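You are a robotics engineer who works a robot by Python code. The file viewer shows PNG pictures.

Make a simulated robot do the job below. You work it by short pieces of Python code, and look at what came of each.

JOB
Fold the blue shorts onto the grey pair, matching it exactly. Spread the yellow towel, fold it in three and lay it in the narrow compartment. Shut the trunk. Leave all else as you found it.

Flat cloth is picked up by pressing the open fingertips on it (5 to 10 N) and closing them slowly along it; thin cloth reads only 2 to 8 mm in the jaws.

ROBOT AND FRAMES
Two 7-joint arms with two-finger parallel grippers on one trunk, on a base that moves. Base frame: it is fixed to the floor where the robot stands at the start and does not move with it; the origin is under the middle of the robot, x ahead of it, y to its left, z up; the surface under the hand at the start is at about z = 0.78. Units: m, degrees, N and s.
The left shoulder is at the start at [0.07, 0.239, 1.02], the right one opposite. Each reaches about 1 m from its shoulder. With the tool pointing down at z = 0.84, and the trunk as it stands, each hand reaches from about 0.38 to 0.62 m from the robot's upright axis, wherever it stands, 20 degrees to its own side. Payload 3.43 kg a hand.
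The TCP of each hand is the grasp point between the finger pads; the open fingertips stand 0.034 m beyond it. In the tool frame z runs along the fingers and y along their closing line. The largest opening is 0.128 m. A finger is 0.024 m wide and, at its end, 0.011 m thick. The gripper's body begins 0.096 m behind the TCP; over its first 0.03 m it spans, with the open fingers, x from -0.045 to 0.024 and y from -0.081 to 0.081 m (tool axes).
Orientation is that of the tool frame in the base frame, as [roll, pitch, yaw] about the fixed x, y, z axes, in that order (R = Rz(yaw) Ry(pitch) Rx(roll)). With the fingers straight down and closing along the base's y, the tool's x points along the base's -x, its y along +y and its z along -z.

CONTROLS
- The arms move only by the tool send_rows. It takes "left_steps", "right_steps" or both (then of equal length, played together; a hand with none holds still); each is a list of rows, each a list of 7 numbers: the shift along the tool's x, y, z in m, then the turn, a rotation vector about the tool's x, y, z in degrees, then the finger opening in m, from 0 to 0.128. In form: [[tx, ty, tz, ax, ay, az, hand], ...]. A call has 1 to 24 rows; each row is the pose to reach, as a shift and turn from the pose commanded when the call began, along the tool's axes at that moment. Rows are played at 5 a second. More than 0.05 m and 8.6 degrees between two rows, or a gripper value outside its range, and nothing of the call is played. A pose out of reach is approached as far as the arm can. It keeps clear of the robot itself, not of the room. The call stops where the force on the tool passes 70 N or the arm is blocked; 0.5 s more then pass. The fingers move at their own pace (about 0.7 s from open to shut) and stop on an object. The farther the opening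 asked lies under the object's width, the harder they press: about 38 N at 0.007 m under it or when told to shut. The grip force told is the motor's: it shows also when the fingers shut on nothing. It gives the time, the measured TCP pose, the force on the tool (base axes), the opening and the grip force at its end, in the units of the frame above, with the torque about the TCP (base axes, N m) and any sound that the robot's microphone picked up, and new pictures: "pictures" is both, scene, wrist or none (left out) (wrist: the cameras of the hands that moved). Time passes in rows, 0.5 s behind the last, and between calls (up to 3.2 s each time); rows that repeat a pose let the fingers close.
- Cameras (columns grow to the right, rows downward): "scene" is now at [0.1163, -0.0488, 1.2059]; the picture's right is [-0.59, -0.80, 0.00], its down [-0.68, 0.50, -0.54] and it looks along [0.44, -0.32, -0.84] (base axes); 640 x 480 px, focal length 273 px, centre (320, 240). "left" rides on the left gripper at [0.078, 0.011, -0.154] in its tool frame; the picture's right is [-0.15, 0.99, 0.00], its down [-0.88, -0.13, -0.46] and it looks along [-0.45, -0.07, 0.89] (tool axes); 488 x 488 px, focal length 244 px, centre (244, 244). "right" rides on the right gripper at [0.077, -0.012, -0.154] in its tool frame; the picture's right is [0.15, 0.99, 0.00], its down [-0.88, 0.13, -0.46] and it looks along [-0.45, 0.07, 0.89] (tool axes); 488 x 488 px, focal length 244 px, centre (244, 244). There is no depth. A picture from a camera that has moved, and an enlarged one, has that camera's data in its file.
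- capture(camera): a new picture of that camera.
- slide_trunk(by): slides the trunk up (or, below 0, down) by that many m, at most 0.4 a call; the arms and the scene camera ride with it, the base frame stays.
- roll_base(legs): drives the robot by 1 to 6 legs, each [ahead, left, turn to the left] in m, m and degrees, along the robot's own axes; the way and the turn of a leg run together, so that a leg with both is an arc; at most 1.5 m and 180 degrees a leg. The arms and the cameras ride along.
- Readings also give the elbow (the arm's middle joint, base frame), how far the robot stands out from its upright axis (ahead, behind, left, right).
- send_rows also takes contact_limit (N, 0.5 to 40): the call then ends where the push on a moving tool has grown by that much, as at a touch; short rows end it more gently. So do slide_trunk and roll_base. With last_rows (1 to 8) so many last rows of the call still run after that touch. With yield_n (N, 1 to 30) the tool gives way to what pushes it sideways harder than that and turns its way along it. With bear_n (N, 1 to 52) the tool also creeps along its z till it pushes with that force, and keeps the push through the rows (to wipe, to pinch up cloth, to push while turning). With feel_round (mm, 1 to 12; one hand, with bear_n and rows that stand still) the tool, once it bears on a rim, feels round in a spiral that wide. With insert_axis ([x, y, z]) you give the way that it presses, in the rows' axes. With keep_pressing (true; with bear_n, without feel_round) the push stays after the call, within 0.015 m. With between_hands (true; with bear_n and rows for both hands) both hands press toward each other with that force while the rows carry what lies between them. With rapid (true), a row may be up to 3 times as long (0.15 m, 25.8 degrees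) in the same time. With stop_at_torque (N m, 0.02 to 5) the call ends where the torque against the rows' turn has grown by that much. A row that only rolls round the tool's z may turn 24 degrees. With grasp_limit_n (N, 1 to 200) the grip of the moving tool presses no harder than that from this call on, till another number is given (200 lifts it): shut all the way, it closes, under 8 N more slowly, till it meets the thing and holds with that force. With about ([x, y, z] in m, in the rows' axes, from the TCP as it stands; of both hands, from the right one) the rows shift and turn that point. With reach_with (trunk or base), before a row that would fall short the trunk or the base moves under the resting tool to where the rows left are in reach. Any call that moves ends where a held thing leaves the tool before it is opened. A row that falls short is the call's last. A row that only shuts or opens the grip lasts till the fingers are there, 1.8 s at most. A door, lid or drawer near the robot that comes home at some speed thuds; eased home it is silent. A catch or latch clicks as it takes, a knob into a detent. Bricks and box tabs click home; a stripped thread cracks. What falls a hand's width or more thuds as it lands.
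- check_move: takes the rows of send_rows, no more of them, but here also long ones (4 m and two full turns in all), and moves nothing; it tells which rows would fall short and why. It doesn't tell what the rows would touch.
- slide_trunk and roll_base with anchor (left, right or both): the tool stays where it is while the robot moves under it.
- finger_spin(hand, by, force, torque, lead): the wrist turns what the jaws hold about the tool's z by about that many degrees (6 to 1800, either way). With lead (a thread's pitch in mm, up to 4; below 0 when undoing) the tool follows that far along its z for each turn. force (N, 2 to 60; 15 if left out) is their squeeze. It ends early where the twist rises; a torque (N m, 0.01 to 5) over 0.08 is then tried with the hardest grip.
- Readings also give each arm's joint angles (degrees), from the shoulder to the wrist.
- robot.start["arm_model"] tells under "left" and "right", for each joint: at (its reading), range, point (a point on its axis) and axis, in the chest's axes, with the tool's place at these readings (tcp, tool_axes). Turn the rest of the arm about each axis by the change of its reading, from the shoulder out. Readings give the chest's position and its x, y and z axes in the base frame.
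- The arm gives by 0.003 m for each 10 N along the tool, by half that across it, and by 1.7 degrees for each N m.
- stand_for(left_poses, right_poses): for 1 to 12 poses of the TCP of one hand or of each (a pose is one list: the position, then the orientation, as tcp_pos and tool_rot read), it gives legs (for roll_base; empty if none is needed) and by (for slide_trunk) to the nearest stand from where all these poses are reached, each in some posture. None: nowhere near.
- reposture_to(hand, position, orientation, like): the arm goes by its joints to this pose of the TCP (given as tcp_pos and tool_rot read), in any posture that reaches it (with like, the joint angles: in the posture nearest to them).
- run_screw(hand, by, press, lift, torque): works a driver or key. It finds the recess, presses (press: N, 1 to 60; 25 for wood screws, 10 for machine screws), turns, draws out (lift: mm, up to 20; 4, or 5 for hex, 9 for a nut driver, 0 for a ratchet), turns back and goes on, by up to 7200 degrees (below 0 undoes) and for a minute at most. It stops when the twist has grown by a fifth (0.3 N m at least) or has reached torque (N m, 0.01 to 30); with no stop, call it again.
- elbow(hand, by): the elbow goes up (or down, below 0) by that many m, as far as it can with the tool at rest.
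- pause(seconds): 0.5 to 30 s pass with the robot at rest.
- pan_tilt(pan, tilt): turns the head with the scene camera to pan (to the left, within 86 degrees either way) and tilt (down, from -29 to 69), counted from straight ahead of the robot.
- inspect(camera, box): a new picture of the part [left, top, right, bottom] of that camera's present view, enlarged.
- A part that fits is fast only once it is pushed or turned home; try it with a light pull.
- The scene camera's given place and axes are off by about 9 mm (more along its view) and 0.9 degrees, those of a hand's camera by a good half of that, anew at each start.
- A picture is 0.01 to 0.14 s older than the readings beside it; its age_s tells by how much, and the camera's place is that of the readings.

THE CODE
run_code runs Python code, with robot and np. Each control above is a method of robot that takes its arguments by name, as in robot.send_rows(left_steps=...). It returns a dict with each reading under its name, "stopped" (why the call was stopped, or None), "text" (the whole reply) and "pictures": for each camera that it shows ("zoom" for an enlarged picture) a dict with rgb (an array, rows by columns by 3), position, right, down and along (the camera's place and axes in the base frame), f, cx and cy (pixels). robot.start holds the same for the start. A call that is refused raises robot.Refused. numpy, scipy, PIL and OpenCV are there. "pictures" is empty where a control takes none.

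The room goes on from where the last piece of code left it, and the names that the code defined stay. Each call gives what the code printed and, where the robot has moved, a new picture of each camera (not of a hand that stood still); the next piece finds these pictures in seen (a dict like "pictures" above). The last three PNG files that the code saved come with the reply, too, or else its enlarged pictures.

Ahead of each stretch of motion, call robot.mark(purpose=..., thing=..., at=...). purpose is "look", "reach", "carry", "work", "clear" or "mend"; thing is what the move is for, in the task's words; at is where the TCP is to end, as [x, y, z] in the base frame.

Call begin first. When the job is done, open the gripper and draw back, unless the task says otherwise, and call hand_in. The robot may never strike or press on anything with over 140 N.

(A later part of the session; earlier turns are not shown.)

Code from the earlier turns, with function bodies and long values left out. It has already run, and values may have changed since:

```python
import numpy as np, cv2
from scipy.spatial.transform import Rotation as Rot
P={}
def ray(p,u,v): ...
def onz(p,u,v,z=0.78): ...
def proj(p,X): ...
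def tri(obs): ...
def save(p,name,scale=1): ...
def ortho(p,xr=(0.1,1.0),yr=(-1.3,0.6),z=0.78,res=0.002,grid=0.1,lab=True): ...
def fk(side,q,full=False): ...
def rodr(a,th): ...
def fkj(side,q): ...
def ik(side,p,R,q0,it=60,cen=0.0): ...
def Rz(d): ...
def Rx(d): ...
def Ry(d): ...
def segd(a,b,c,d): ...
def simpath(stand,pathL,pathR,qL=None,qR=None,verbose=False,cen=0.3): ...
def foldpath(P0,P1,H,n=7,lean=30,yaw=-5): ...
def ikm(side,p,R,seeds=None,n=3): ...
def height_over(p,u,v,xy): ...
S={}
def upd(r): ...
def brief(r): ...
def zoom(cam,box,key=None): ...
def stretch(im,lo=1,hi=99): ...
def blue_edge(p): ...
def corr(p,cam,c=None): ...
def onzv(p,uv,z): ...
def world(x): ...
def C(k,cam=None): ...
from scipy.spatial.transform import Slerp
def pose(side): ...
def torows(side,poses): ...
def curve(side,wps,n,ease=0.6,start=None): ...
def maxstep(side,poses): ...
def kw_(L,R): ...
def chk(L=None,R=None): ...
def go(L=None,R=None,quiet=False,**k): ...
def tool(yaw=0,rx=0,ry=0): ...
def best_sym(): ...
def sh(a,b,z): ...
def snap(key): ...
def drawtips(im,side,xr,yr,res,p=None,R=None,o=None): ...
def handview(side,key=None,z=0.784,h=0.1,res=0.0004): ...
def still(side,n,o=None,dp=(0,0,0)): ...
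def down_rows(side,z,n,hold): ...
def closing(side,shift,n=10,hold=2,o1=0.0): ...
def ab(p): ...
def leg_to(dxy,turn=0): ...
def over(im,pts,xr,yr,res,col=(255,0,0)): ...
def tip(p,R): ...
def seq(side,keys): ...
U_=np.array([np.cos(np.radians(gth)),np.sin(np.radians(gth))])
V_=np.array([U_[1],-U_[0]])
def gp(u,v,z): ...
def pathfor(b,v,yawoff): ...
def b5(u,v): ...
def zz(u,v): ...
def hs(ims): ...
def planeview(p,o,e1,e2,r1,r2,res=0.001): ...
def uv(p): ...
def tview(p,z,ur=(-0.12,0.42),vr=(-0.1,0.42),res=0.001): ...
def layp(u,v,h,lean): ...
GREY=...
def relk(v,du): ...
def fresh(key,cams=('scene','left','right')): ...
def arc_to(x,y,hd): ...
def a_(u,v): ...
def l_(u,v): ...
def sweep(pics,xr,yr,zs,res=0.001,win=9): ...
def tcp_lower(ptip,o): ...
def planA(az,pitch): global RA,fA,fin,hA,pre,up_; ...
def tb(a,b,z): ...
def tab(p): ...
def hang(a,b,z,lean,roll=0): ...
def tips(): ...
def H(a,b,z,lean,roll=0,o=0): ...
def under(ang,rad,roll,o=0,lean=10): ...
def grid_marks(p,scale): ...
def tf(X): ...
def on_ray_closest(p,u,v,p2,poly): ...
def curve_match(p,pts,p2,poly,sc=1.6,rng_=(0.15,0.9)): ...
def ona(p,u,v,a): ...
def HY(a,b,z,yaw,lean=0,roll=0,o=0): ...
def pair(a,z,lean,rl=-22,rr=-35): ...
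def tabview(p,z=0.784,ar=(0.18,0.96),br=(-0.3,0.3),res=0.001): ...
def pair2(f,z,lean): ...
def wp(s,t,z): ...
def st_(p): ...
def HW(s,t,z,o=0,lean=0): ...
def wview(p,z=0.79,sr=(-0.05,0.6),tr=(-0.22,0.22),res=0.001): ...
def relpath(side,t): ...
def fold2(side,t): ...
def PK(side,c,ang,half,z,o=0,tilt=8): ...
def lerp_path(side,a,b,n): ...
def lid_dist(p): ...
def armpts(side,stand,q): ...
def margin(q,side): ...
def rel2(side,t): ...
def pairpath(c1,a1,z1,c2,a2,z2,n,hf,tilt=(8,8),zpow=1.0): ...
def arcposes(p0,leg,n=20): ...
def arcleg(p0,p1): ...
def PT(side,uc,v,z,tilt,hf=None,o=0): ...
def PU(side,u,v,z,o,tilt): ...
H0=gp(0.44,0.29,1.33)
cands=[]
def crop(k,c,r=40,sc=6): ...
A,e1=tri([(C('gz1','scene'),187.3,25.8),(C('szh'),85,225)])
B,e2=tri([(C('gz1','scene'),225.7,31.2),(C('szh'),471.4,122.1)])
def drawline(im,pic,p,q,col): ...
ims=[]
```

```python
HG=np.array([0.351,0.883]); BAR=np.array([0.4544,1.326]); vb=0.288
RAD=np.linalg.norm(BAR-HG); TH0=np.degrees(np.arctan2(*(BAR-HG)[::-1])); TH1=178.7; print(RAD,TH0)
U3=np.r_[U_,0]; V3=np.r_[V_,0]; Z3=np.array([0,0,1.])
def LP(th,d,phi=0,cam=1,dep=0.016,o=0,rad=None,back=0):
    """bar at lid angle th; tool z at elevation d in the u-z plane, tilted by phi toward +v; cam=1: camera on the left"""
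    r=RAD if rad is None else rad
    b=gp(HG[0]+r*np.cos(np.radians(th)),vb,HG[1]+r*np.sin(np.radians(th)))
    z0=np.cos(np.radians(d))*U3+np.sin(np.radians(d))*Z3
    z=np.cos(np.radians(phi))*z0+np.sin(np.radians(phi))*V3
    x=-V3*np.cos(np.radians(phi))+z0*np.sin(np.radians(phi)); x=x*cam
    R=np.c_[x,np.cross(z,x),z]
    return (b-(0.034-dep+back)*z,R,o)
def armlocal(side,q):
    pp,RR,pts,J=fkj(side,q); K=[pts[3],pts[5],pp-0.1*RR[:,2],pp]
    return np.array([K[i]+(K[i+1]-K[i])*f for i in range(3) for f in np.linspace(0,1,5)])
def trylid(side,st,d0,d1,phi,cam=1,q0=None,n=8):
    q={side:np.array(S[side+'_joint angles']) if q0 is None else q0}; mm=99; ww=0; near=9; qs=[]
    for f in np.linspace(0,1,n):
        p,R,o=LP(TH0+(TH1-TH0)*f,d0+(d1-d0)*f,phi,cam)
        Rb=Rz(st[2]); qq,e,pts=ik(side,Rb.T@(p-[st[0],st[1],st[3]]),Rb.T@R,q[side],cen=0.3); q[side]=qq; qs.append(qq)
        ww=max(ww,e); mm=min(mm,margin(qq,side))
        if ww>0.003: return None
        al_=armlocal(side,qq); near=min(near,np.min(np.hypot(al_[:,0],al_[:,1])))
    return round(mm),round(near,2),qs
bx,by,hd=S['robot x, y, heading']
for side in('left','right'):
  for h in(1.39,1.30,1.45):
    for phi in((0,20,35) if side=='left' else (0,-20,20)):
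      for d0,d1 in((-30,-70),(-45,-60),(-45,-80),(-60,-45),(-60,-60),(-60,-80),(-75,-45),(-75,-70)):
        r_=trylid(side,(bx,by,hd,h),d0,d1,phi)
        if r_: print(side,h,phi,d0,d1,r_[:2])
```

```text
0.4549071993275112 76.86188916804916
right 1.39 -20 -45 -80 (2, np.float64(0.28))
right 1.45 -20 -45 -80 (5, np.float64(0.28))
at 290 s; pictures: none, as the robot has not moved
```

```python
import time
t0=time.time(); out=[]
for side in('left','right'):
  for hd_ in(-10,-30,-45,-65):
    for ub in(-0.35,-0.43,-0.51):
      for vbs in((0.15,0.3,0.45,0.6) if side=='left' else (-0.25,-0.1,0.05,0.2)):
        b=gp(ub,vbs,0)
        for h in(1.39,):
          for phi in((0,25) if side=='left' else (0,-25)):
            for d0,d1 in((-30,-70),(-45,-60),(-60,-45)):
              if time.time()-t0>100: break
              r_=trylid(side,(b[0],b[1],hd_,h),d0,d1,phi,n=5)
              if r_: out.append((side,hd_,ub,vbs,h,phi,d0,d1)+r_[:2])
print(time.time()-t0,len(out))
for o in sorted(out,key=lambda o:-o[8])[:50]: print(o)
```

```text
16.99345088005066 48
('right', -10, -0.43, -0.25, 1.39, -25, -30, -70, 28, np.float64(0.63))
('right', -30, -0.35, -0.25, 1.39, -25, -30, -70, 27, np.float64(0.6))
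('right', -10, -0.35, -0.25, 1.39, -25, -30, -70, 22, np.float64(0.6))
('right', -10, -0.51, -0.25, 1.39, 0, -30, -70, 18, np.float64(0.62))
('right', -30, -0.43, -0.25, 1.39, 0, -30, -70, 18, np.float64(0.58))
('right', -45, -0.35, -0.25, 1.39, 0, -30, -70, 18, np.float64(0.55))
('right', -10, -0.51, -0.1, 1.39, -25, -30, -70, 15, np.float64(0.56))
('right', -30, -0.43, -0.1, 1.39, -25, -30, -70, 15, np.float64(0.51))
('left', -10, -0.51, 0.15, 1.39, 25, -30, -70, 14, np.float64(0.33))
('right', -45, -0.35, -0.1, 1.39, -25, -30, -70, 14, np.float64(0.46))
('left', -30, -0.51, 0.15, 1.39, 0, -30, -70, 13, np.float64(0.35))
('left', -30, -0.51, 0.15, 1.39, 0, -45, -60, 13, np.float64(0.31))
('right', -10, -0.43, -0.25, 1.39, 0, -30, -70, 9, np.float64(0.59))
('right', -30, -0.35, -0.25, 1.39, 0, -30, -70, 9, np.float64(0.56))
('left', -30, -0.43, 0.15, 1.39, 0, -30, -70, 8, np.float64(0.28))
('left', -30, -0.43, 0.15, 1.39, 0, -45, -60, 8, np.float64(0.24))
('right', -30, -0.35, -0.25, 1.39, 0, -45, -60, 8, np.float64(0.55))
('left', -10, -0.43, 0.15, 1.39, 0, -30, -70, 7, np.float64(0.28))
('left', -10, -0.51, 0.3, 1.39, 0, -30, -70, 7, np.float64(0.32))
('left', -30, -0.35, 0.15, 1.39, 0, -30, -70, 6, np.float64(0.21))
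('left', -10, -0.43, 0.15, 1.39, 0, -45, -60, 5, np.float64(0.24))
('left', -10, -0.43, 0.15, 1.39, 25, -30, -70, 5, np.float64(0.25))
('left', -10, -0.43, 0.15, 1.39, 25, -45, -60, 5, np.float64(0.21))
('left', -10, -0.51, 0.3, 1.39, 0, -45, -60, 5, np.float64(0.28))
('right', -10, -0.43, -0.1, 1.39, -25, -30, -70, 5, np.float64(0.51))
('right', -10, -0.43, -0.1, 1.39, -25, -45, -60, 5, np.float64(0.51))
('right', -30, -0.35, -0.1, 1.39, -25, -30, -70, 5, np.float64(0.46))
('left', -10, -0.43, 0.15, 1.39, 25, -60, -45, 4, np.float64(0.17))
('left', -10, -0.51, 0.6, 1.39, 25, -30, -70, 4, np.float64(0.51))
('left', -30, -0.35, 0.15, 1.39, 0, -45, -60, 4, np.float64(0.18))
('left', -65, -0.43, 0.6, 1.39, 25, -30, -70, 4, np.float64(0.45))
('right', -10, -0.43, -0.1, 1.39, -25, -60, -45, 4, np.float64(0.5))
('right', -30, -0.35, -0.1, 1.39, -25, -45, -60, 4, np.float64(0.46))
('left', -10, -0.51, 0.6, 1.39, 25, -45, -60, 3, np.float64(0.51))
('left', -45, -0.51, 0.15, 1.39, 0, -30, -70, 3, np.float64(0.35))
('right', -10, -0.35, -0.25, 1.39, 0, -30, -70, 3, np.float64(0.56))
('right', -10, -0.35, -0.25, 1.39, -25, -60, -45, 3, np.float64(0.55))
('right', -30, -0.43, 0.2, 1.39, 0, -30, -70, 3, np.float64(0.26))
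('left', -10, -0.35, 0.15, 1.39, 0, -30, -70, 2, np.float64(0.21))
('left', -30, -0.43, 0.15, 1.39, 0, -60, -45, 2, np.float64(0.2))
('left', -45, -0.51, 0.15, 1.39, 0, -45, -60, 2, np.float64(0.31))
('left', -45, -0.51, 0.15, 1.39, 0, -60, -45, 2, np.float64(0.27))
('right', -10, -0.35, -0.25, 1.39, -25, -45, -60, 2, np.float64(0.6))
('right', -10, -0.51, -0.1, 1.39, 0, -30, -70, 2, np.float64(0.5))
('right', -10, -0.51, 0.05, 1.39, -25, -30, -70, 2, np.float64(0.47))
('right', -10, -0.51, 0.2, 1.39, 0, -30, -70, 2, np.float64(0.33))
('right', -30, -0.43, -0.1, 1.39, 0, -30, -70, 2, np.float64(0.46))
('right', -30, -0.43, 0.05, 1.39, -25, -30, -70, 2, np.float64(0.4))
at 290 s; pictures: none, as the robot has not moved
```

```python
t0=time.time(); out=[]
for hd_ in(-15,-25,-35):
    for ub in(-0.46,-0.51,-0.56):
      for vbs in(0.0,0.08,0.16):
        b=gp(ub,vbs,0)
        for phi in(0,15,30):
            for d0,d1 in((-30,-70),(-35,-60),(-45,-60),(-40,-75)):
              if time.time()-t0>100: break
              r_=trylid('left',(b[0],b[1],hd_,1.39),d0,d1,phi,n=6)
              if r_: out.append((hd_,ub,vbs,phi,d0,d1)+r_[:2])
print(time.time()-t0,len(out))
for o in sorted(out,key=lambda o:-o[6])[:30]: print(o)
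cov=[]
for k,p in P.items():
    if not isinstance(p,dict) or 'rgb' not in p: continue
    n=0
    for X in([-0.5,-0.5,0],[-0.5,-0.8,0],[-0.5,-1.1,0],[-0.4,-0.8,0]):
        d=np.array(X)-np.array(p['position'])
        if d@np.array(p['along'])>0.1:
            u,v=proj(p,X); h,w=p['rgb'].shape[:2]
            if 0<u<w and 0<v<(h if w>500 else 290): n+=1
    if n: cov.append((k,n))
print(cov)
```

```text
9.13368272781372 195
(-35, -0.56, 0.0, 15, -30, -70, 28, np.float64(0.43))
(-35, -0.51, 0.0, 15, -40, -75, 26, np.float64(0.41))
(-35, -0.51, 0.0, 15, -30, -70, 25, np.float64(0.39))
(-25, -0.51, 0.0, 30, -30, -70, 24, np.float64(0.37))
(-25, -0.56, 0.08, 15, -30, -70, 24, np.float64(0.4))
(-25, -0.51, 0.0, 30, -35, -60, 23, np.float64(0.34))
(-35, -0.46, 0.0, 15, -40, -75, 23, np.float64(0.37))
(-35, -0.51, 0.0, 15, -45, -60, 23, np.float64(0.36))
(-35, -0.51, 0.08, 0, -40, -75, 23, np.float64(0.4))
(-35, -0.56, 0.08, 0, -30, -70, 23, np.float64(0.42))
(-35, -0.46, 0.0, 15, -30, -70, 22, np.float64(0.35))
(-35, -0.51, 0.0, 15, -35, -60, 22, np.float64(0.36))
(-35, -0.51, 0.08, 0, -30, -70, 22, np.float64(0.38))
(-25, -0.46, 0.0, 30, -40, -75, 21, np.float64(0.34))
(-25, -0.56, 0.16, 0, -30, -70, 21, np.float64(0.39))
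(-35, -0.51, 0.0, 0, -30, -70, 21, np.float64(0.43))
(-35, -0.56, 0.0, 30, -30, -70, 21, np.float64(0.41))
(-25, -0.46, 0.0, 30, -30, -70, 20, np.float64(0.32))
(-25, -0.46, 0.0, 30, -35, -60, 20, np.float64(0.29))
(-25, -0.46, 0.0, 30, -45, -60, 20, np.float64(0.29))
(-25, -0.51, 0.0, 30, -40, -75, 20, np.float64(0.38))
(-25, -0.51, 0.08, 15, -40, -75, 20, np.float64(0.37))
(-35, -0.46, 0.08, 0, -40, -75, 20, np.float64(0.36))
(-35, -0.56, 0.0, 30, -35, -60, 20, np.float64(0.38))
(-35, -0.56, 0.0, 30, -40, -75, 20, np.float64(0.43))
(-35, -0.56, 0.08, 0, -35, -60, 20, np.float64(0.39))
(-15, -0.51, 0.08, 30, -30, -70, 19, np.float64(0.34))
(-25, -0.51, 0.08, 0, -30, -70, 19, np.float64(0.38))
(-25, -0.51, 0.08, 15, -30, -70, 19, np.float64(0.35))
(-25, -0.56, 0.16, 0, -35, -60, 19, np.float64(0.35))
[('s0', 3), ('s1', 3), ('s3', 3), ('s4', 3), ('l1', 3), ('r1', 4), ('s5', 3), ('s6', 2), ('s7', 2), ('s8', 2), ('s9', 2), ('s10', 2), ('l10', 3), ('r10', 2), ('s11', 2), ('l11', 4), ('r11', 4), ('l12', 4), ('r12', 4), ('l13', 3), ('l14', 1), ('l15', 4), ('r15', 3), ('l17', 1), ('r19', 2), ('r21', 2), ('l25', 3), ('r25', 1), ('l26', 1), ('l27', 1), ('l28', 1), ('l29', 4), ('r29', 3), ('l30', 1), ('l33', 4), ('l34', 4), ('r34', 3), ('l36', 4), ('r36', 4), ('l37', 4), ('r37', 3), ('l38', 4), ('r38', 1), ('l39', 4), ('r39', 4), ('l40', 1), ('r40', 4), ('r41', 3), ('l42', 1), ('r42', 4), ('lk1', 1), ('rk1', 4), ('lk2', 1), ('lk8', 4), ('lk9', 4), ('rk9', 3), ('lk10', 1), ('lk11', 1), ('rk11', 3)]
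at 290 s; pictures: none, as the robot has not moved
```

```python
save(hs([ortho(C(k),(-0.9,0.3),(-1.5,0.1),z=0.0,res=0.004,grid=0.2) for k in('s1','s5','l11')]),'a.png')
save(hs([ortho(C(k),(-0.9,0.3),(-1.5,0.1),z=0.0,res=0.004,grid=0.2) for k in('lk9','rk9','rk11')]),'b.png')
save(P['s1'],'c.png')
```

```text
at 290 s; pictures: a.png, b.png, c.png
```

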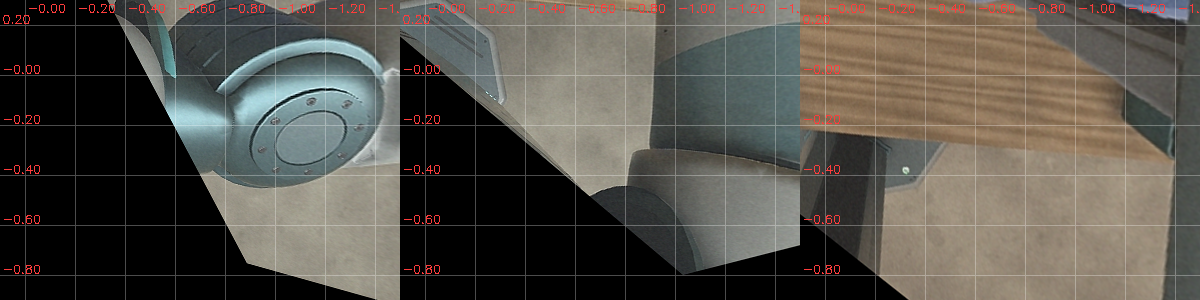

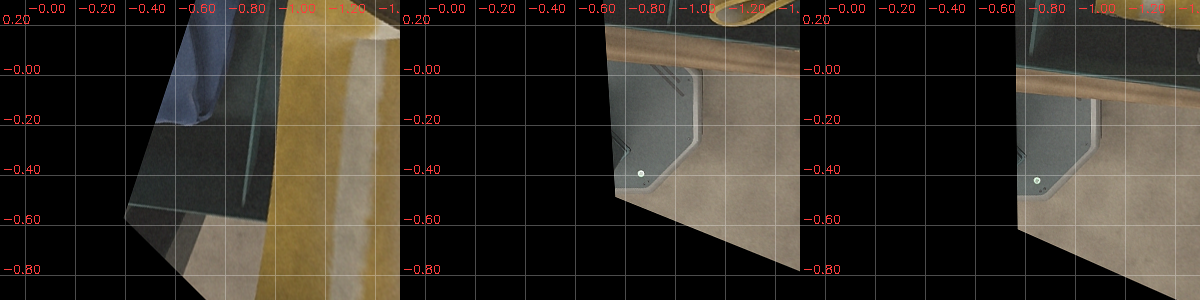

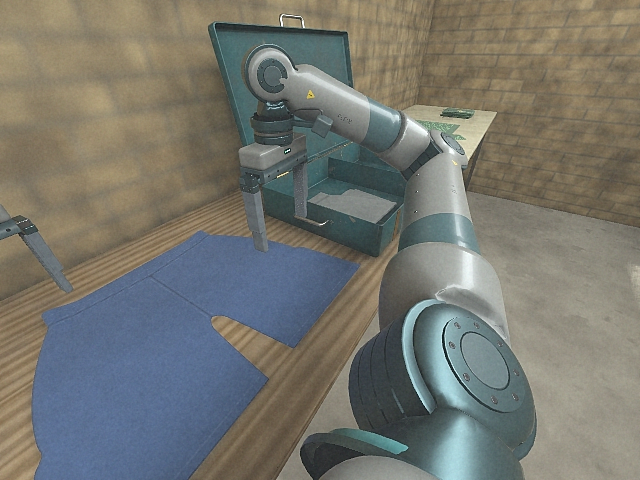

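```python
b=gp(-0.51,0.06,0); ST2=(float(b[0]),float(b[1]),-35.0)
D0,D1,PHI=-40,-70,0
r_=trylid('left',ST2+(1.389,),D0,D1,PHI,n=9); print(r_[:2]); print(np.round(r_[2]))
robot.mark(purpose='reach',thing='trunk lid handle',at=[float(x) for x in LP(TH0,D0,PHI)[0]])
r=robot.roll_base(legs=[arc_to(*ST2)]); brief(r)
print([np.round(np.r_[uv(x),x[2]],3) for x in tips()])
bx,by,hd=S['robot x, y, heading']
pre=LP(TH0,D0,PHI,o=0.04,back=0.065)
p0,R0=pose('left'); Rm=Slerp([0,1],Rot.from_matrix([R0,pre[1]]))
Lp=curve('left',[(gp(0.17,0.265,1.15),Rm(0.3).as_matrix(),0.035),(gp(0.27,0.28,1.36),Rm(0.8).as_matrix(),0.04),pre],19,ease=0.7)
pr=Rz(hd)@np.array([0.38,-0.32,0])+[bx,by,1.02]
Rp=curve('right',[(pr,Rz(hd)@tool(-70),0.04)],19,ease=0.7)
chk(Lp,Rp)
st=(bx,by,hd,S['chest position'][2]); q={s:np.array(S[s+'_joint angles']) for s in('left','right')}
for i in range(0,19,3):
    w,d,q=simpath(st,[Lp[i][:2]],[Rp[i][:2]],q['left'],q['right'])
    print(i,round(w,4),round(d,3),round(min(lid_dist(x) for x in armpts('left',st,q['left'])),3),round(lid_dist(Lp[i][0]+0.034*Lp[i][1][:,2]),3),np.round(q['left']))
```

```text
(25, np.float64(0.39))
[[  95.   12.  -81.   44.   43.  -74.  -29.]
 [ 100.   19.  -88.   69.   52.  -88.  -14.]
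 [ 108.   20.  -99.   87.   65.  -90.    3.]
 [ 113.   18. -106.  100.   73.  -90.   18.]
 [ 113.   14. -109.  110.   77.  -89.   32.]
 [ 109.    9. -111.  117.   76.  -88.   45.]
 [  99.    5. -113.  119.   71.  -88.   54.]
 [  86.    4. -114.  116.   61.  -90.   55.]
 [  70.    6. -111.  108.   49.  -90.   48.]]
t 292.7 stopped: None
left p [ 0.3924 -1.0013  0.962 ] rot [180.0, 0.2, 91.8] F [0.0, -0.3, -0.3] open 0.0303 grip 0.1 q [64.8, 21.6, -76.9, 79.9, 66.2, -88.7, 2.7]
right p [ 0.1333 -1.0213  0.9626] rot [-179.7, 0.0, 92.0] F [1.8, 2.6, 0.1] open 0.0307 grip 0.0 q [84.4, 21.6, -115.2, 115.9, -107.5, 68.5, -28.2]
base [-0.2127, -0.7037, -35.5] chest [-0.2058, -0.7091, 1.3885]
[array([0.126, 0.271, 0.928]), array([-0.128,  0.326,  0.929])]
left max step [0.047 4.405]
right max step [0.021 1.288]
every row is in reach
0 0.0 0.262 0.255 0.225 [ 72.  22. -87.  78.  73. -82.   4.]
3 0.0 0.287 0.264 0.224 [ 80.  23. -93.  84.  76. -83.   8.]
6 0.0001 0.347 0.272 0.214 [ 92.  24. -97.  88.  78. -85.  10.]
9 0.0001 0.436 0.277 0.196 [ 105.   23. -101.   87.   78.  -88.    7.]
12 0.0001 0.479 0.272 0.155 [ 110.   21. -101.   80.   71.  -88.   -1.]
15 0.0001 0.479 0.226 0.093 [106.  19. -96.  69.  60. -85. -12.]
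18 0.0001 0.479 0.189 0.064 [102.  16. -90.  57.  51. -80. -20.]
at 293 s; pictures: scene, right, left
```

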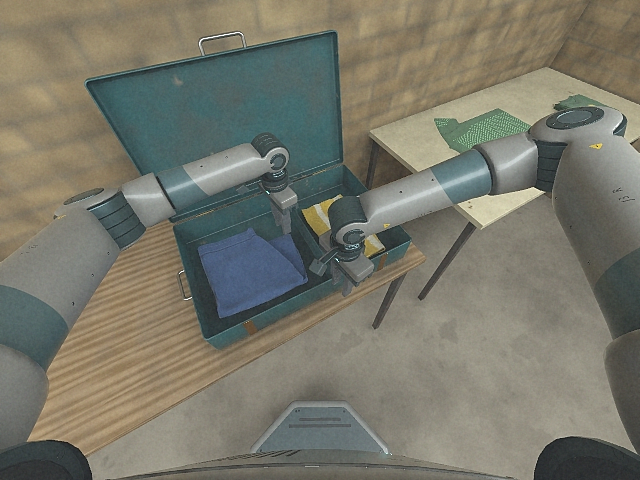

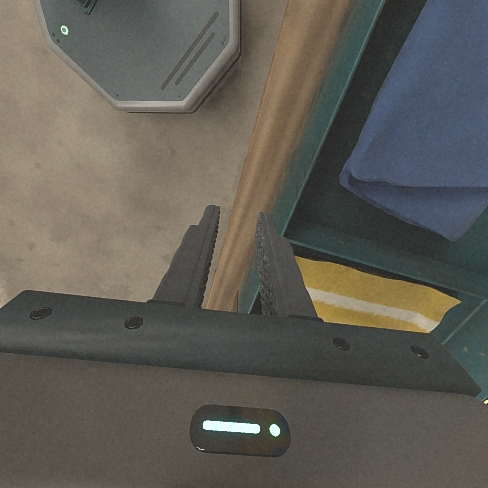

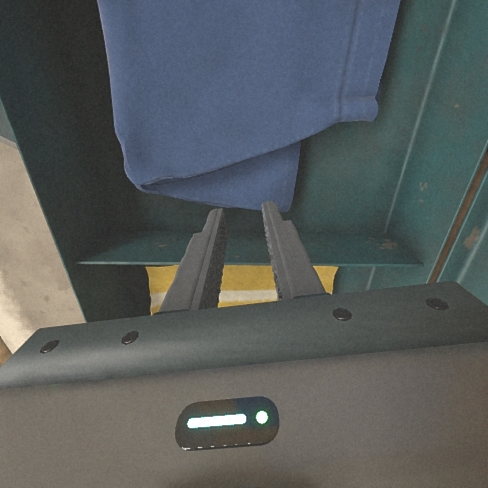

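```python
fresh('k12')
go(Lp,Rp)
fresh('k13')
pic=C('lk13'); im=P['lk13']['rgb'].copy()
for X in (gp(BAR[0],0.2335,BAR[1]),gp(BAR[0],0.343,BAR[1])): print(proj(pic,X)); cv2.circle(im,tuple(np.round(proj(pic,X)).astype(int)),3,(255,0,0),1)
save(im,'a.png',2)
```

```text
t 297.9 stopped: None
left p [ 0.6509 -1.054   1.3804] rot [130.1, -0.1, 82.1] F [-0.6, -1.7, 0.1] open 0.0392 grip 0.0 q [100.1, 17.4, -84.9, 60.9, 47.5, -83.9, -20.8]
right p [-0.0899 -1.1841  1.0201] rot [180.0, 0.1, 74.5] F [0.4, 1.9, -0.2] open 0.0396 grip 0.2 q [93.4, 65.7, -122.4, 139.5, -112.5, 70.4, -32.3]
base [-0.2127, -0.7037, -35.5] chest [-0.2077, -0.7094, 1.3882]
  > left joints allow a turn about the tool's z of: [160.0, -250.0]
  > right joints allow a turn about the tool's z of: [210.0, -140.0]
[233.7842 147.4534]
[250.2236 250.6232]
at 298 s; pictures: scene, right, left, a.png
```

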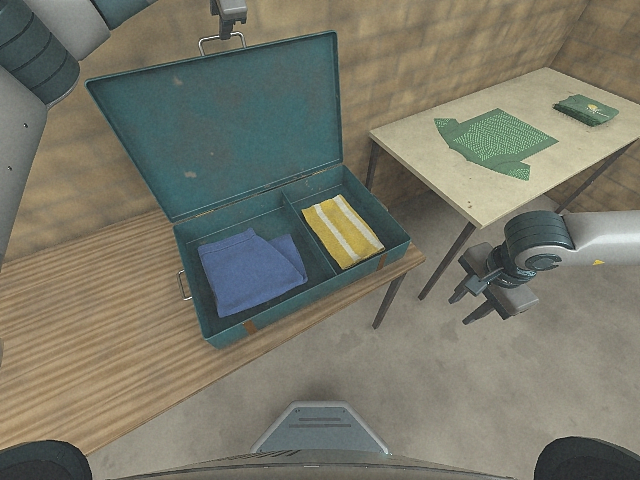

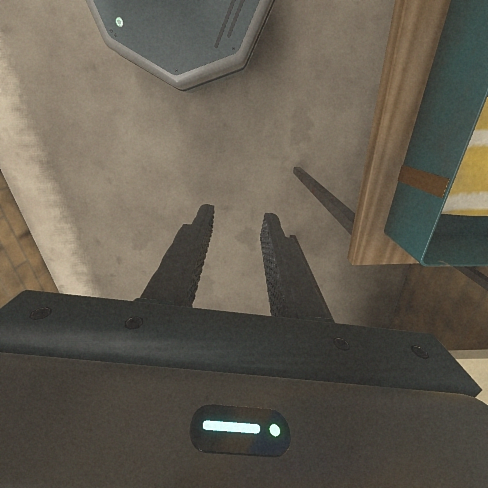

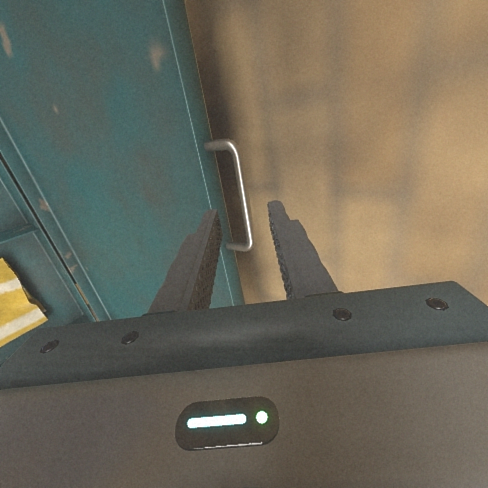

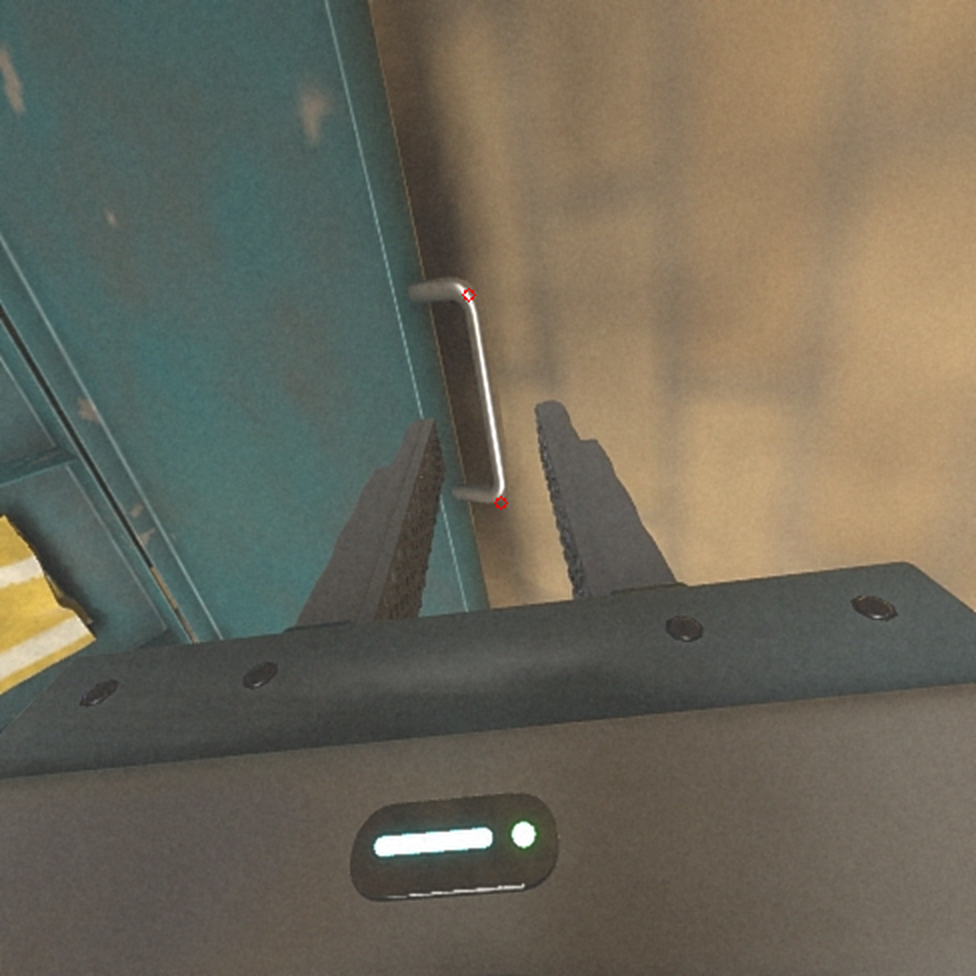

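```python
save(zoom('left',[180,125,300,265],'lzb'),'a.png',2)
save(zoom('scene',[185,15,265,75],'szb'),'b.png',1.5)
z=zoom('scene',[165,150,425,345],'szin')
im=stretch(tview(C('szin'),0.815,(-0.12,0.40),(-0.08,0.66)),1,97).copy()
cv2.polylines(im,[np.round(np.c_[(GREY[:,0]+0.08)/0.001,(0.40-GREY[:,1])/0.001]).astype(np.int32)],True,(255,0,0),1)
save(im,'c.png',1.4)
```

```text
at 298 s; pictures: a.png, b.png, c.png
```

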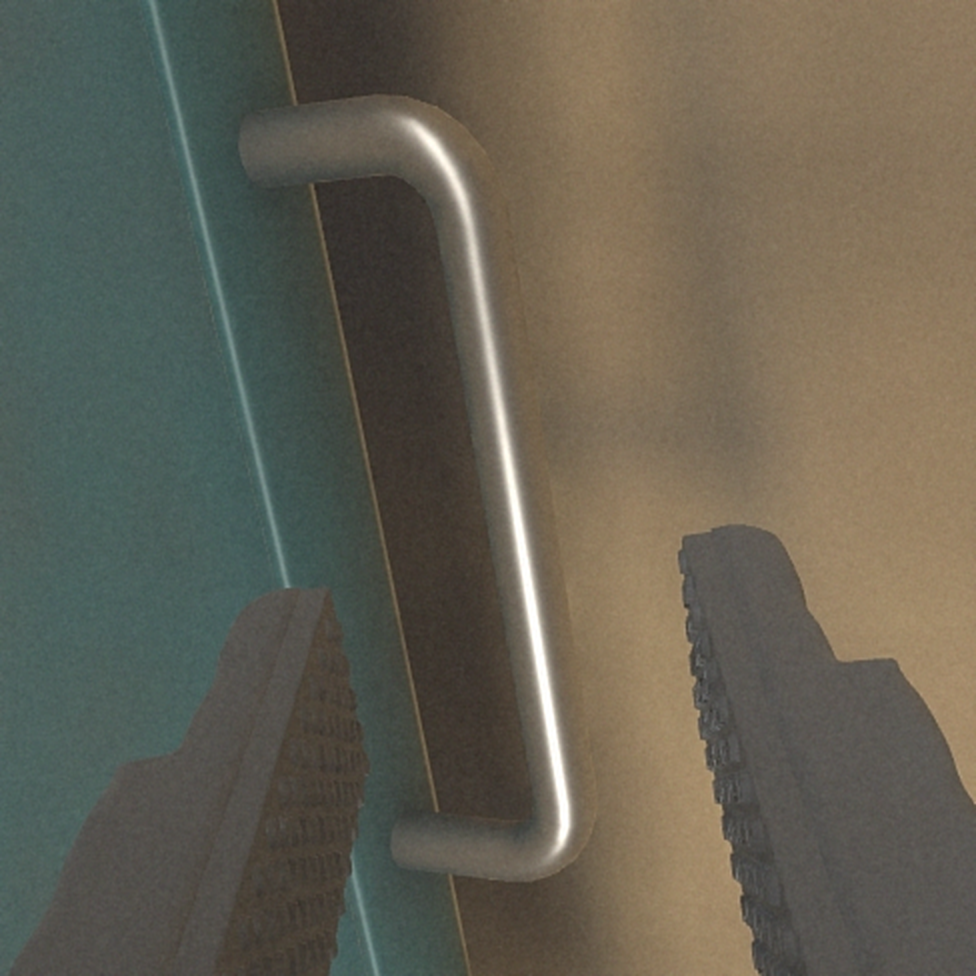

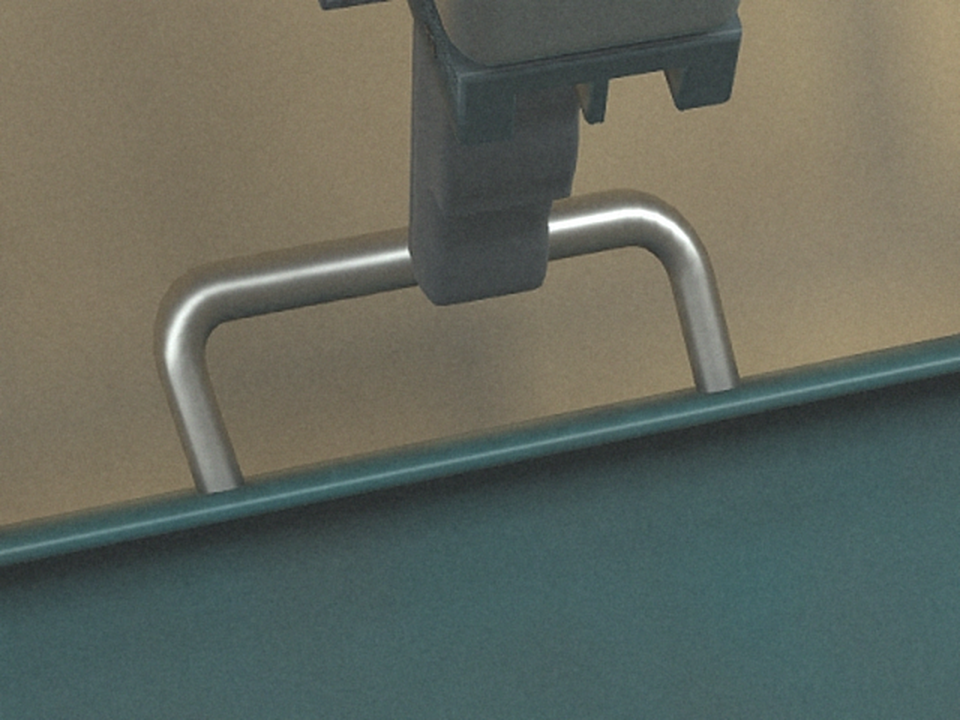

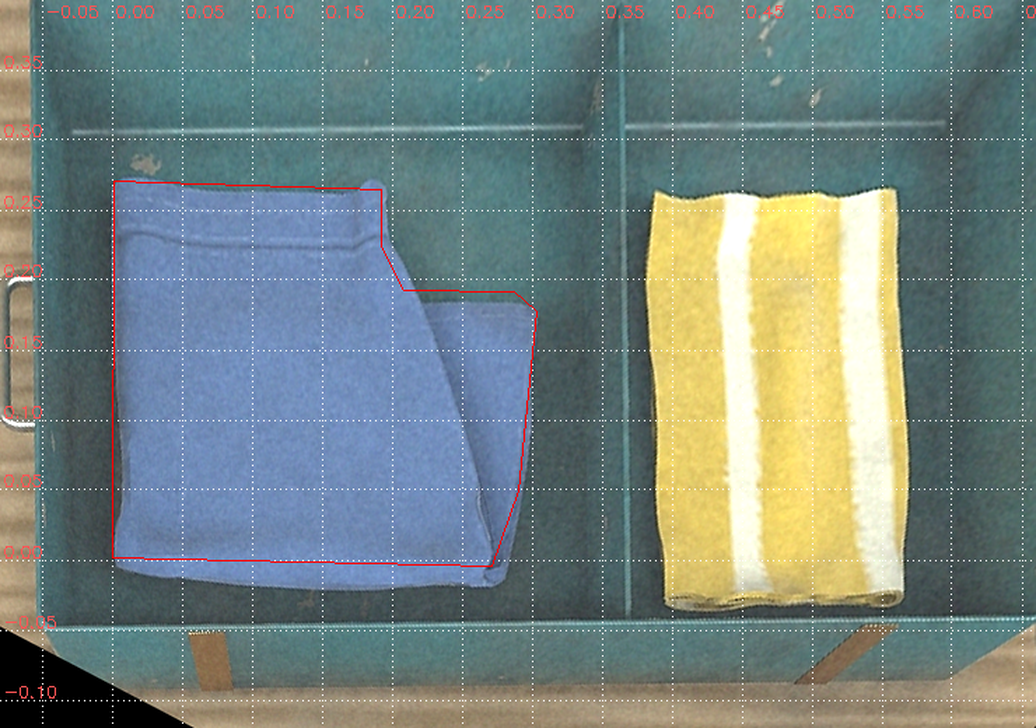

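```python
A,e1=tri([(C('lzb'),231,63),(C('szb'),163/1.5,301/1.5),(C('gz1','scene'),187.3,25.8)]); B,e2=tri([(C('lzb'),288,427.5),(C('szb'),450,208/1.5),(C('gz1','scene'),225.7,31.2)])
print(np.r_[uv(A),A[2]],e1); print(np.r_[uv(B),B[2]],e2); print(np.linalg.norm(A-B))
A2,e1=tri([(C('lzb'),231,63),(C('szb'),163/1.5,301/1.5)]); B2,e2=tri([(C('lzb'),288,427.5),(C('szb'),450,208/1.5)])
print(np.r_[uv(A2),A2[2]],e1); print(np.r_[uv(B2),B2[2]],e2); print(np.linalg.norm(A2-B2))
# leg feet, on the plane v = const
def onv(pic,x,y,v):
    d=ray(pic,x,y); o=np.array(pic['position']); t=(v-uv(o)[1])/(d[:2]@V_); X=o+t*d; return np.r_[uv(X),X[2]]
print(onv(C('lzb'),125,75.5,uv(A)[1]),onv(C('lzb'),200,420.5,uv(B)[1]))
# hinge line and the front rim from this stand
zs=zoom('scene',[160,150,350,235],'szg2'); im=stretch(zs['rgb']).copy(); drawline(im,C('szg2'),gp(HG[0],-0.04,HG[1]),gp(HG[0],0.2,HG[1]),(255,0,0)); save(im,'a.png',1.6)
zl=zoom('left',[0,100,130,330],'lzg2'); im=stretch(zl['rgb']).copy(); drawline(im,C('lzg2'),gp(HG[0],0.15,HG[1]),gp(HG[0],0.42,HG[1]),(255,0,0)); save(im,'b.png',2)
```

```text
[0.4544 0.2322 1.3269] [array([-7. ,  9.7]), array([-3.2, -2.3]), array([-1.1, -0.6])]
[0.4573 0.3427 1.3254] [array([-4.3,  5.2]), array([ 0.3, -0.3]), array([-1.1, -0.4])]
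0.11058967854403816
[0.4598 0.2321 1.3247] [array([0.3, 6.1]), array([-5. ,  0.3])]
[0.4614 0.3434 1.324 ] [array([0.4, 0.6]), array([-0.4,  0.5])]
0.11140724558068554
[0.4672 0.2322 1.273 ] [0.4516 0.3427 1.2927]
at 298 s; pictures: a.png, b.png
```

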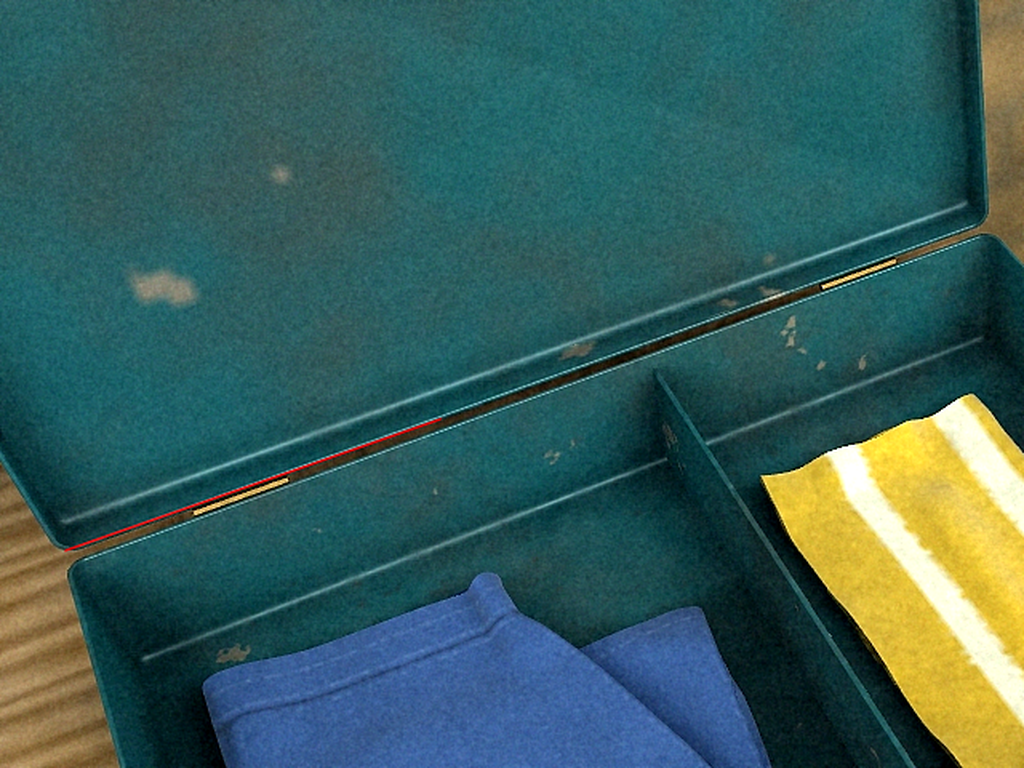

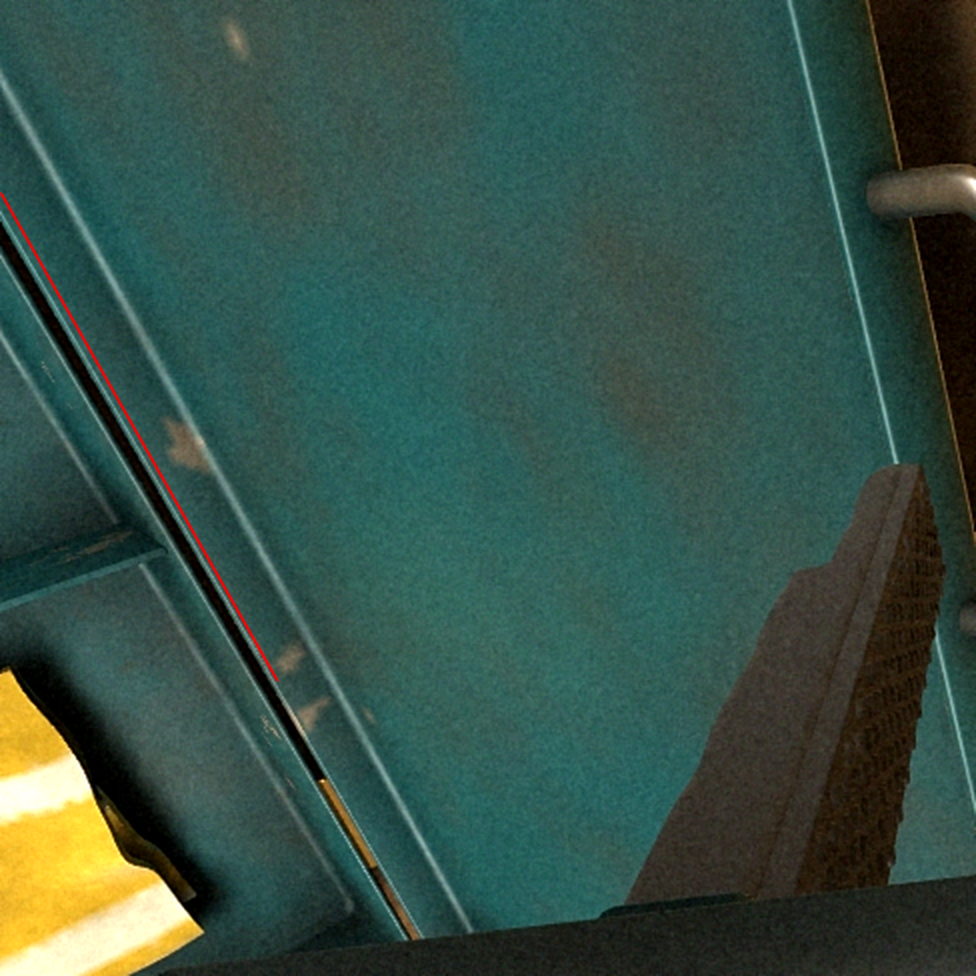

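```python
for obs in ([(C('szg2'),822/1.6,287/1.6),(C('lzg2'),161,390),(C('lzh'),341/1.5,277/1.5),(C('szg'),787/1.5,167/1.5)],
            [(C('szg2'),895/1.6,262/1.6),(C('lzg2'),186,433),(C('lzh'),329/1.5,527/1.5)],
            [(C('szg2'),822/1.6,287/1.6),(C('lzg2'),161,390)]):
    X,e=tri(obs); print(np.r_[uv(X),X[2]],e)
for z in(0.878,0.883):
    print([np.round(uv(onz(C('szg2'),x/1.6,y/1.6,z)),4) for x,y in((194,513),(288,480),(822,287),(895,262))])
save(hs([stretch(tview(C(k),0.882,(-0.13,0.40),(-0.1,0.68)),1,97) for k in('szin',)]),'a.png',1.6)
```

```text
[0.3477 0.4789 0.8843] [array([-0.4, -0.2]), array([ 1.1, -0.8]), array([-7.2,  3.1]), array([-0.8, -0.8])]
[0.3483 0.5383 0.8842] [array([-0., -1.]), array([ 1.3, -0.8]), array([-6.6, -0.8])]
[0.3465 0.4789 0.885 ] [array([ 0. , -0.1]), array([ 0., -0.])]
[array([0.3492, 0.0369]), array([0.3491, 0.0967]), array([0.3539, 0.4824]), array([0.3533, 0.5412])]
[array([0.3439, 0.0376]), array([0.3439, 0.097 ]), array([0.3486, 0.4799]), array([0.3481, 0.5383])]
at 298 s; pictures: a.png
```

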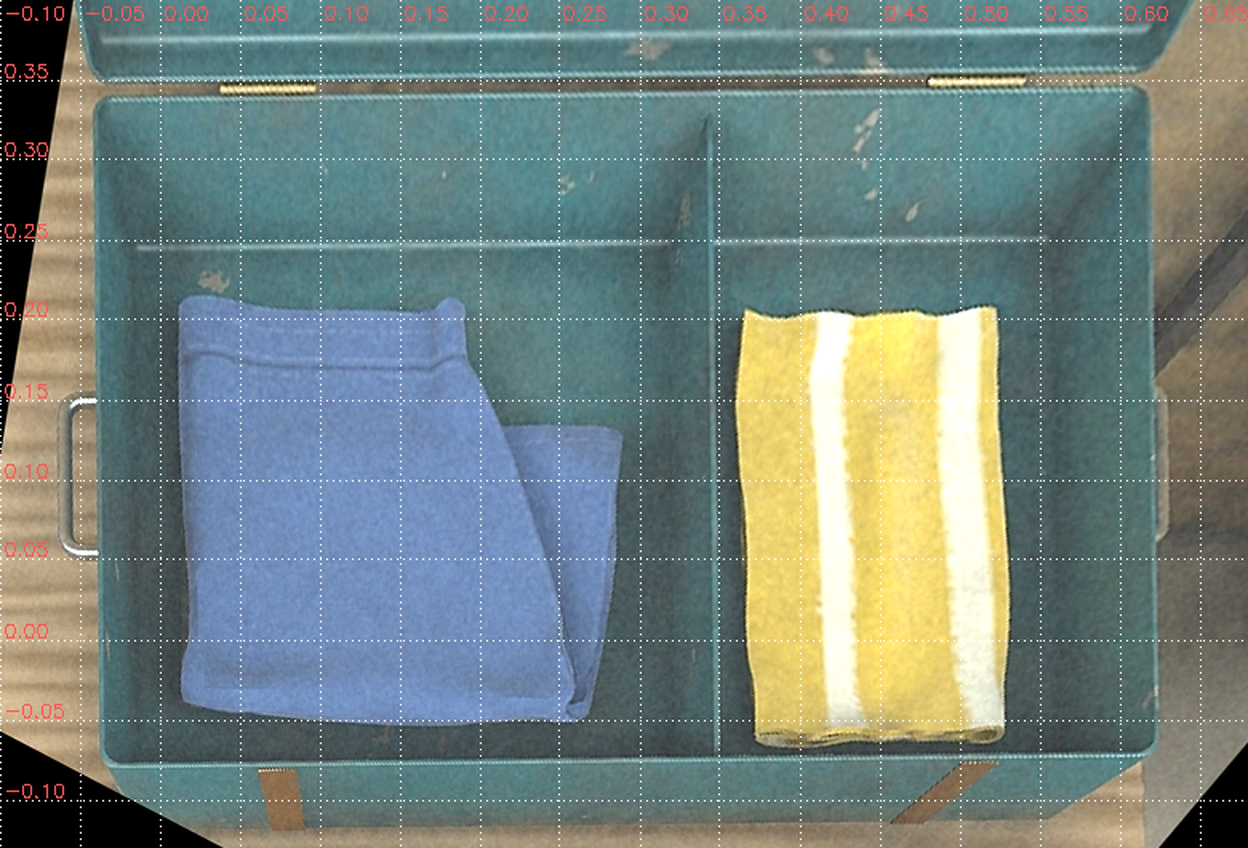

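```python
U3n=Rz(0.6)@np.r_[U_,0]; V3n=Rz(0.6)@np.r_[V_,0]
print(U3n@np.r_[V_,0], V3n@np.r_[U_,0])
PH=gp(0.346,0.288,0.8835); PB=gp(0.459,0.288,1.3248)
RAD=float(np.hypot((PB-PH)@U3n,(PB-PH)[2])); TH0=float(np.degrees(np.arctan2((PB-PH)[2],(PB-PH)@U3n))); print(RAD,TH0)
def LP2(th,d,o=0,dep=0.016,back=0,up=0,rad=None):
    r=RAD if rad is None else rad
    b=PH+r*(np.cos(np.radians(th))*U3n+np.sin(np.radians(th))*Z3)
    z=np.cos(np.radians(d))*U3n+np.sin(np.radians(d))*Z3; x=-V3n; R=np.c_[x,np.cross(z,x),z]
    n=-np.sin(np.radians(d))*U3n+np.cos(np.radians(d))*Z3
    return (b-(0.034-dep+back)*z+up*n,R,o)
D0=-42
Lp=curve('left',[LP2(TH0,D0,0.025,back=0.035,up=0.002),LP2(TH0,D0,0.024,up=0.002)],8,ease=0.7)
def lidarc(tha,thb,n,ease=(0.6)):
    t=np.arange(1,n+1)/n; e=(1-ease)*t+ease*(0.5-0.5*np.cos(np.pi*t))
    return [LP2(th,D0+(D1-D0)*(th-TH0)/(178.5-TH0)) for th in tha+(thb-tha)*e]
print(robot.check_move(**kw_(Lp+lidarc(TH0,179,14,0),None))['text'])
print(maxstep('left',Lp))
```

```text
-0.010471784116245789 0.01047178411624579
0.4555362661453478 75.63810415997617
every row is in reach
(np.float64(0.012163855932369414), np.float64(0.6809988401877866))
at 298 s; pictures: scene
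```

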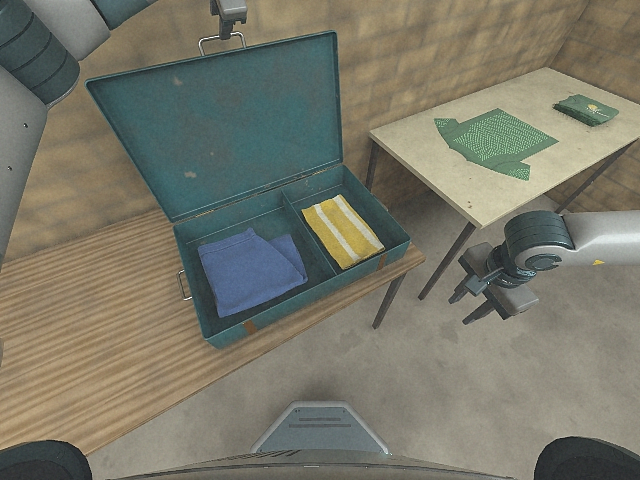

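```python
go(Lp,None)
fresh('k14'); save(zoom('left',[170,110,320,290],'lzc'),'a.png',1.6); save(zoom('scene',[185,5,265,65],'szc'),'b.png',1.2)
```

```text
t 300.0 stopped: None
left p [ 0.7085 -1.0611  1.3378] rot [132.1, -0.1, 82.8] F [-0.9, -1.6, 1.1] open 0.0237 grip 0.0 q [96.8, 11.8, -84.0, 41.5, 47.9, -74.0, -29.7]
right p [-0.0899 -1.1842  1.0201] rot [180.0, 0.1, 74.5] F [0.5, 1.6, -0.2] open 0.0396 grip 0.0 q [93.4, 65.7, -122.4, 139.6, -112.5, 70.5, -32.2]
base [-0.2127, -0.7037, -35.4] chest [-0.2077, -0.7097, 1.3882]
  > left joints allow a turn about the tool's z of: [140.0, -220.0]
at 300 s; pictures: scene, left, a.png, b.png
```

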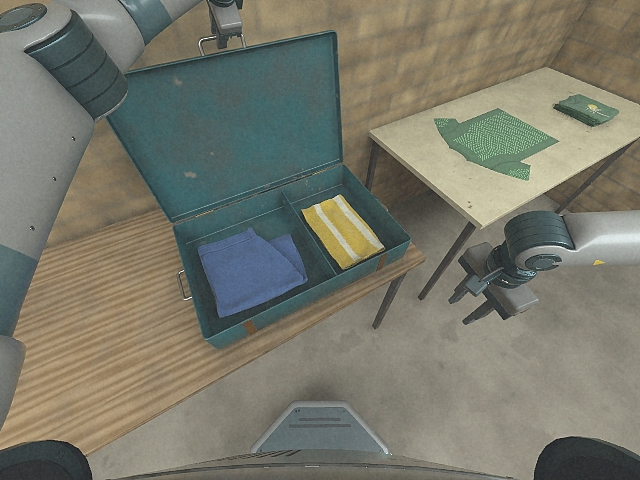

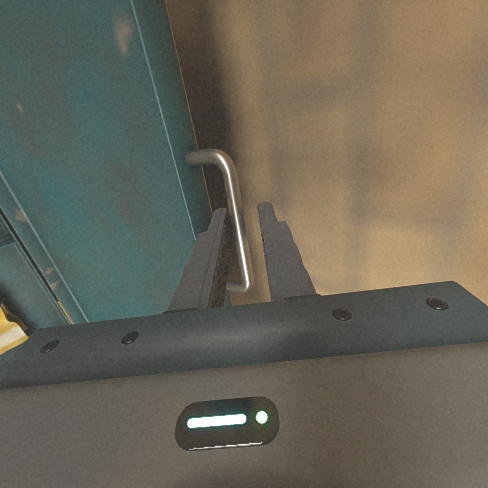

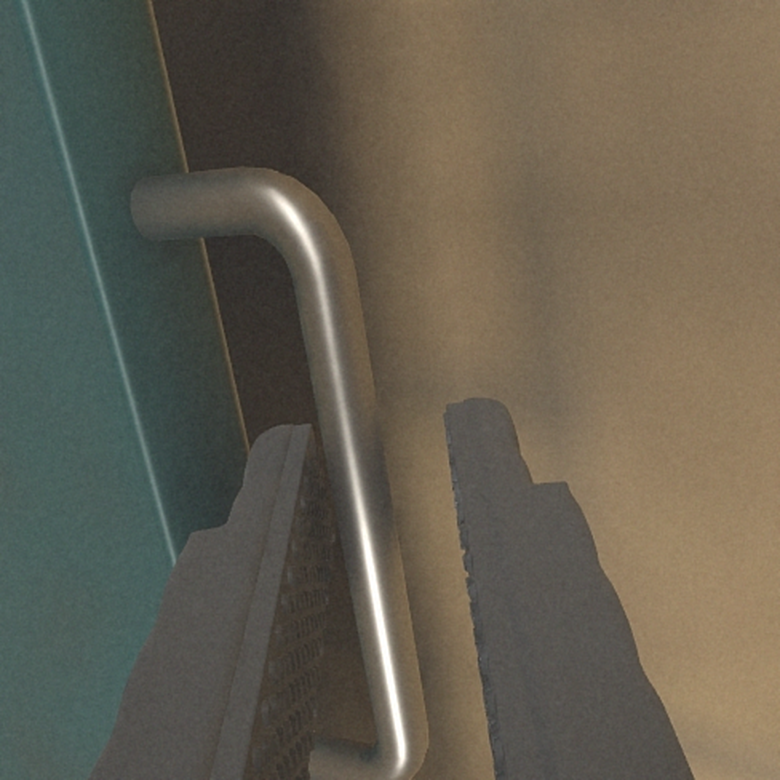

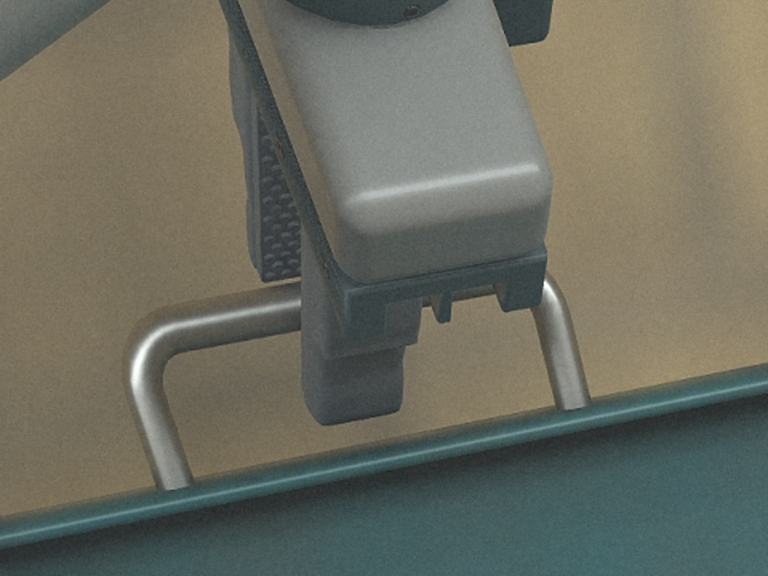

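```python
A3,e=tri([(C('lzc'),306/1.6,197/1.6),(C('szc'),135/1.2,338/1.2),(C('lzb'),231,63)]); print(np.r_[uv(A3),A3[2]],e)
B3,e=tri([(C('lzc'),405/1.6,772/1.6),(C('szb'),450,208/1.5),(C('lzb'),288,427.5)]); print(np.r_[uv(B3),B3[2]],e)
p,R=pose('left'); print(R.T@(A3-p),R.T@(B3-p),R.T@((A3+B3)/2-p))
```

```text
[0.4589 0.232  1.3245] [array([3.3, 5.3]), array([-9.4,  0.7]), array([-2.5,  6.4])]
[0.4601 0.3429 1.3243] [array([2.6, 0.5]), array([-1.1,  1.2]), array([-1.8,  1.1])]
[ 0.0549 -0.002   0.0177] [-0.056  -0.002   0.0178] [-0.0006 -0.002   0.0178]
at 300 s; pictures: none, as the robot has not moved
```

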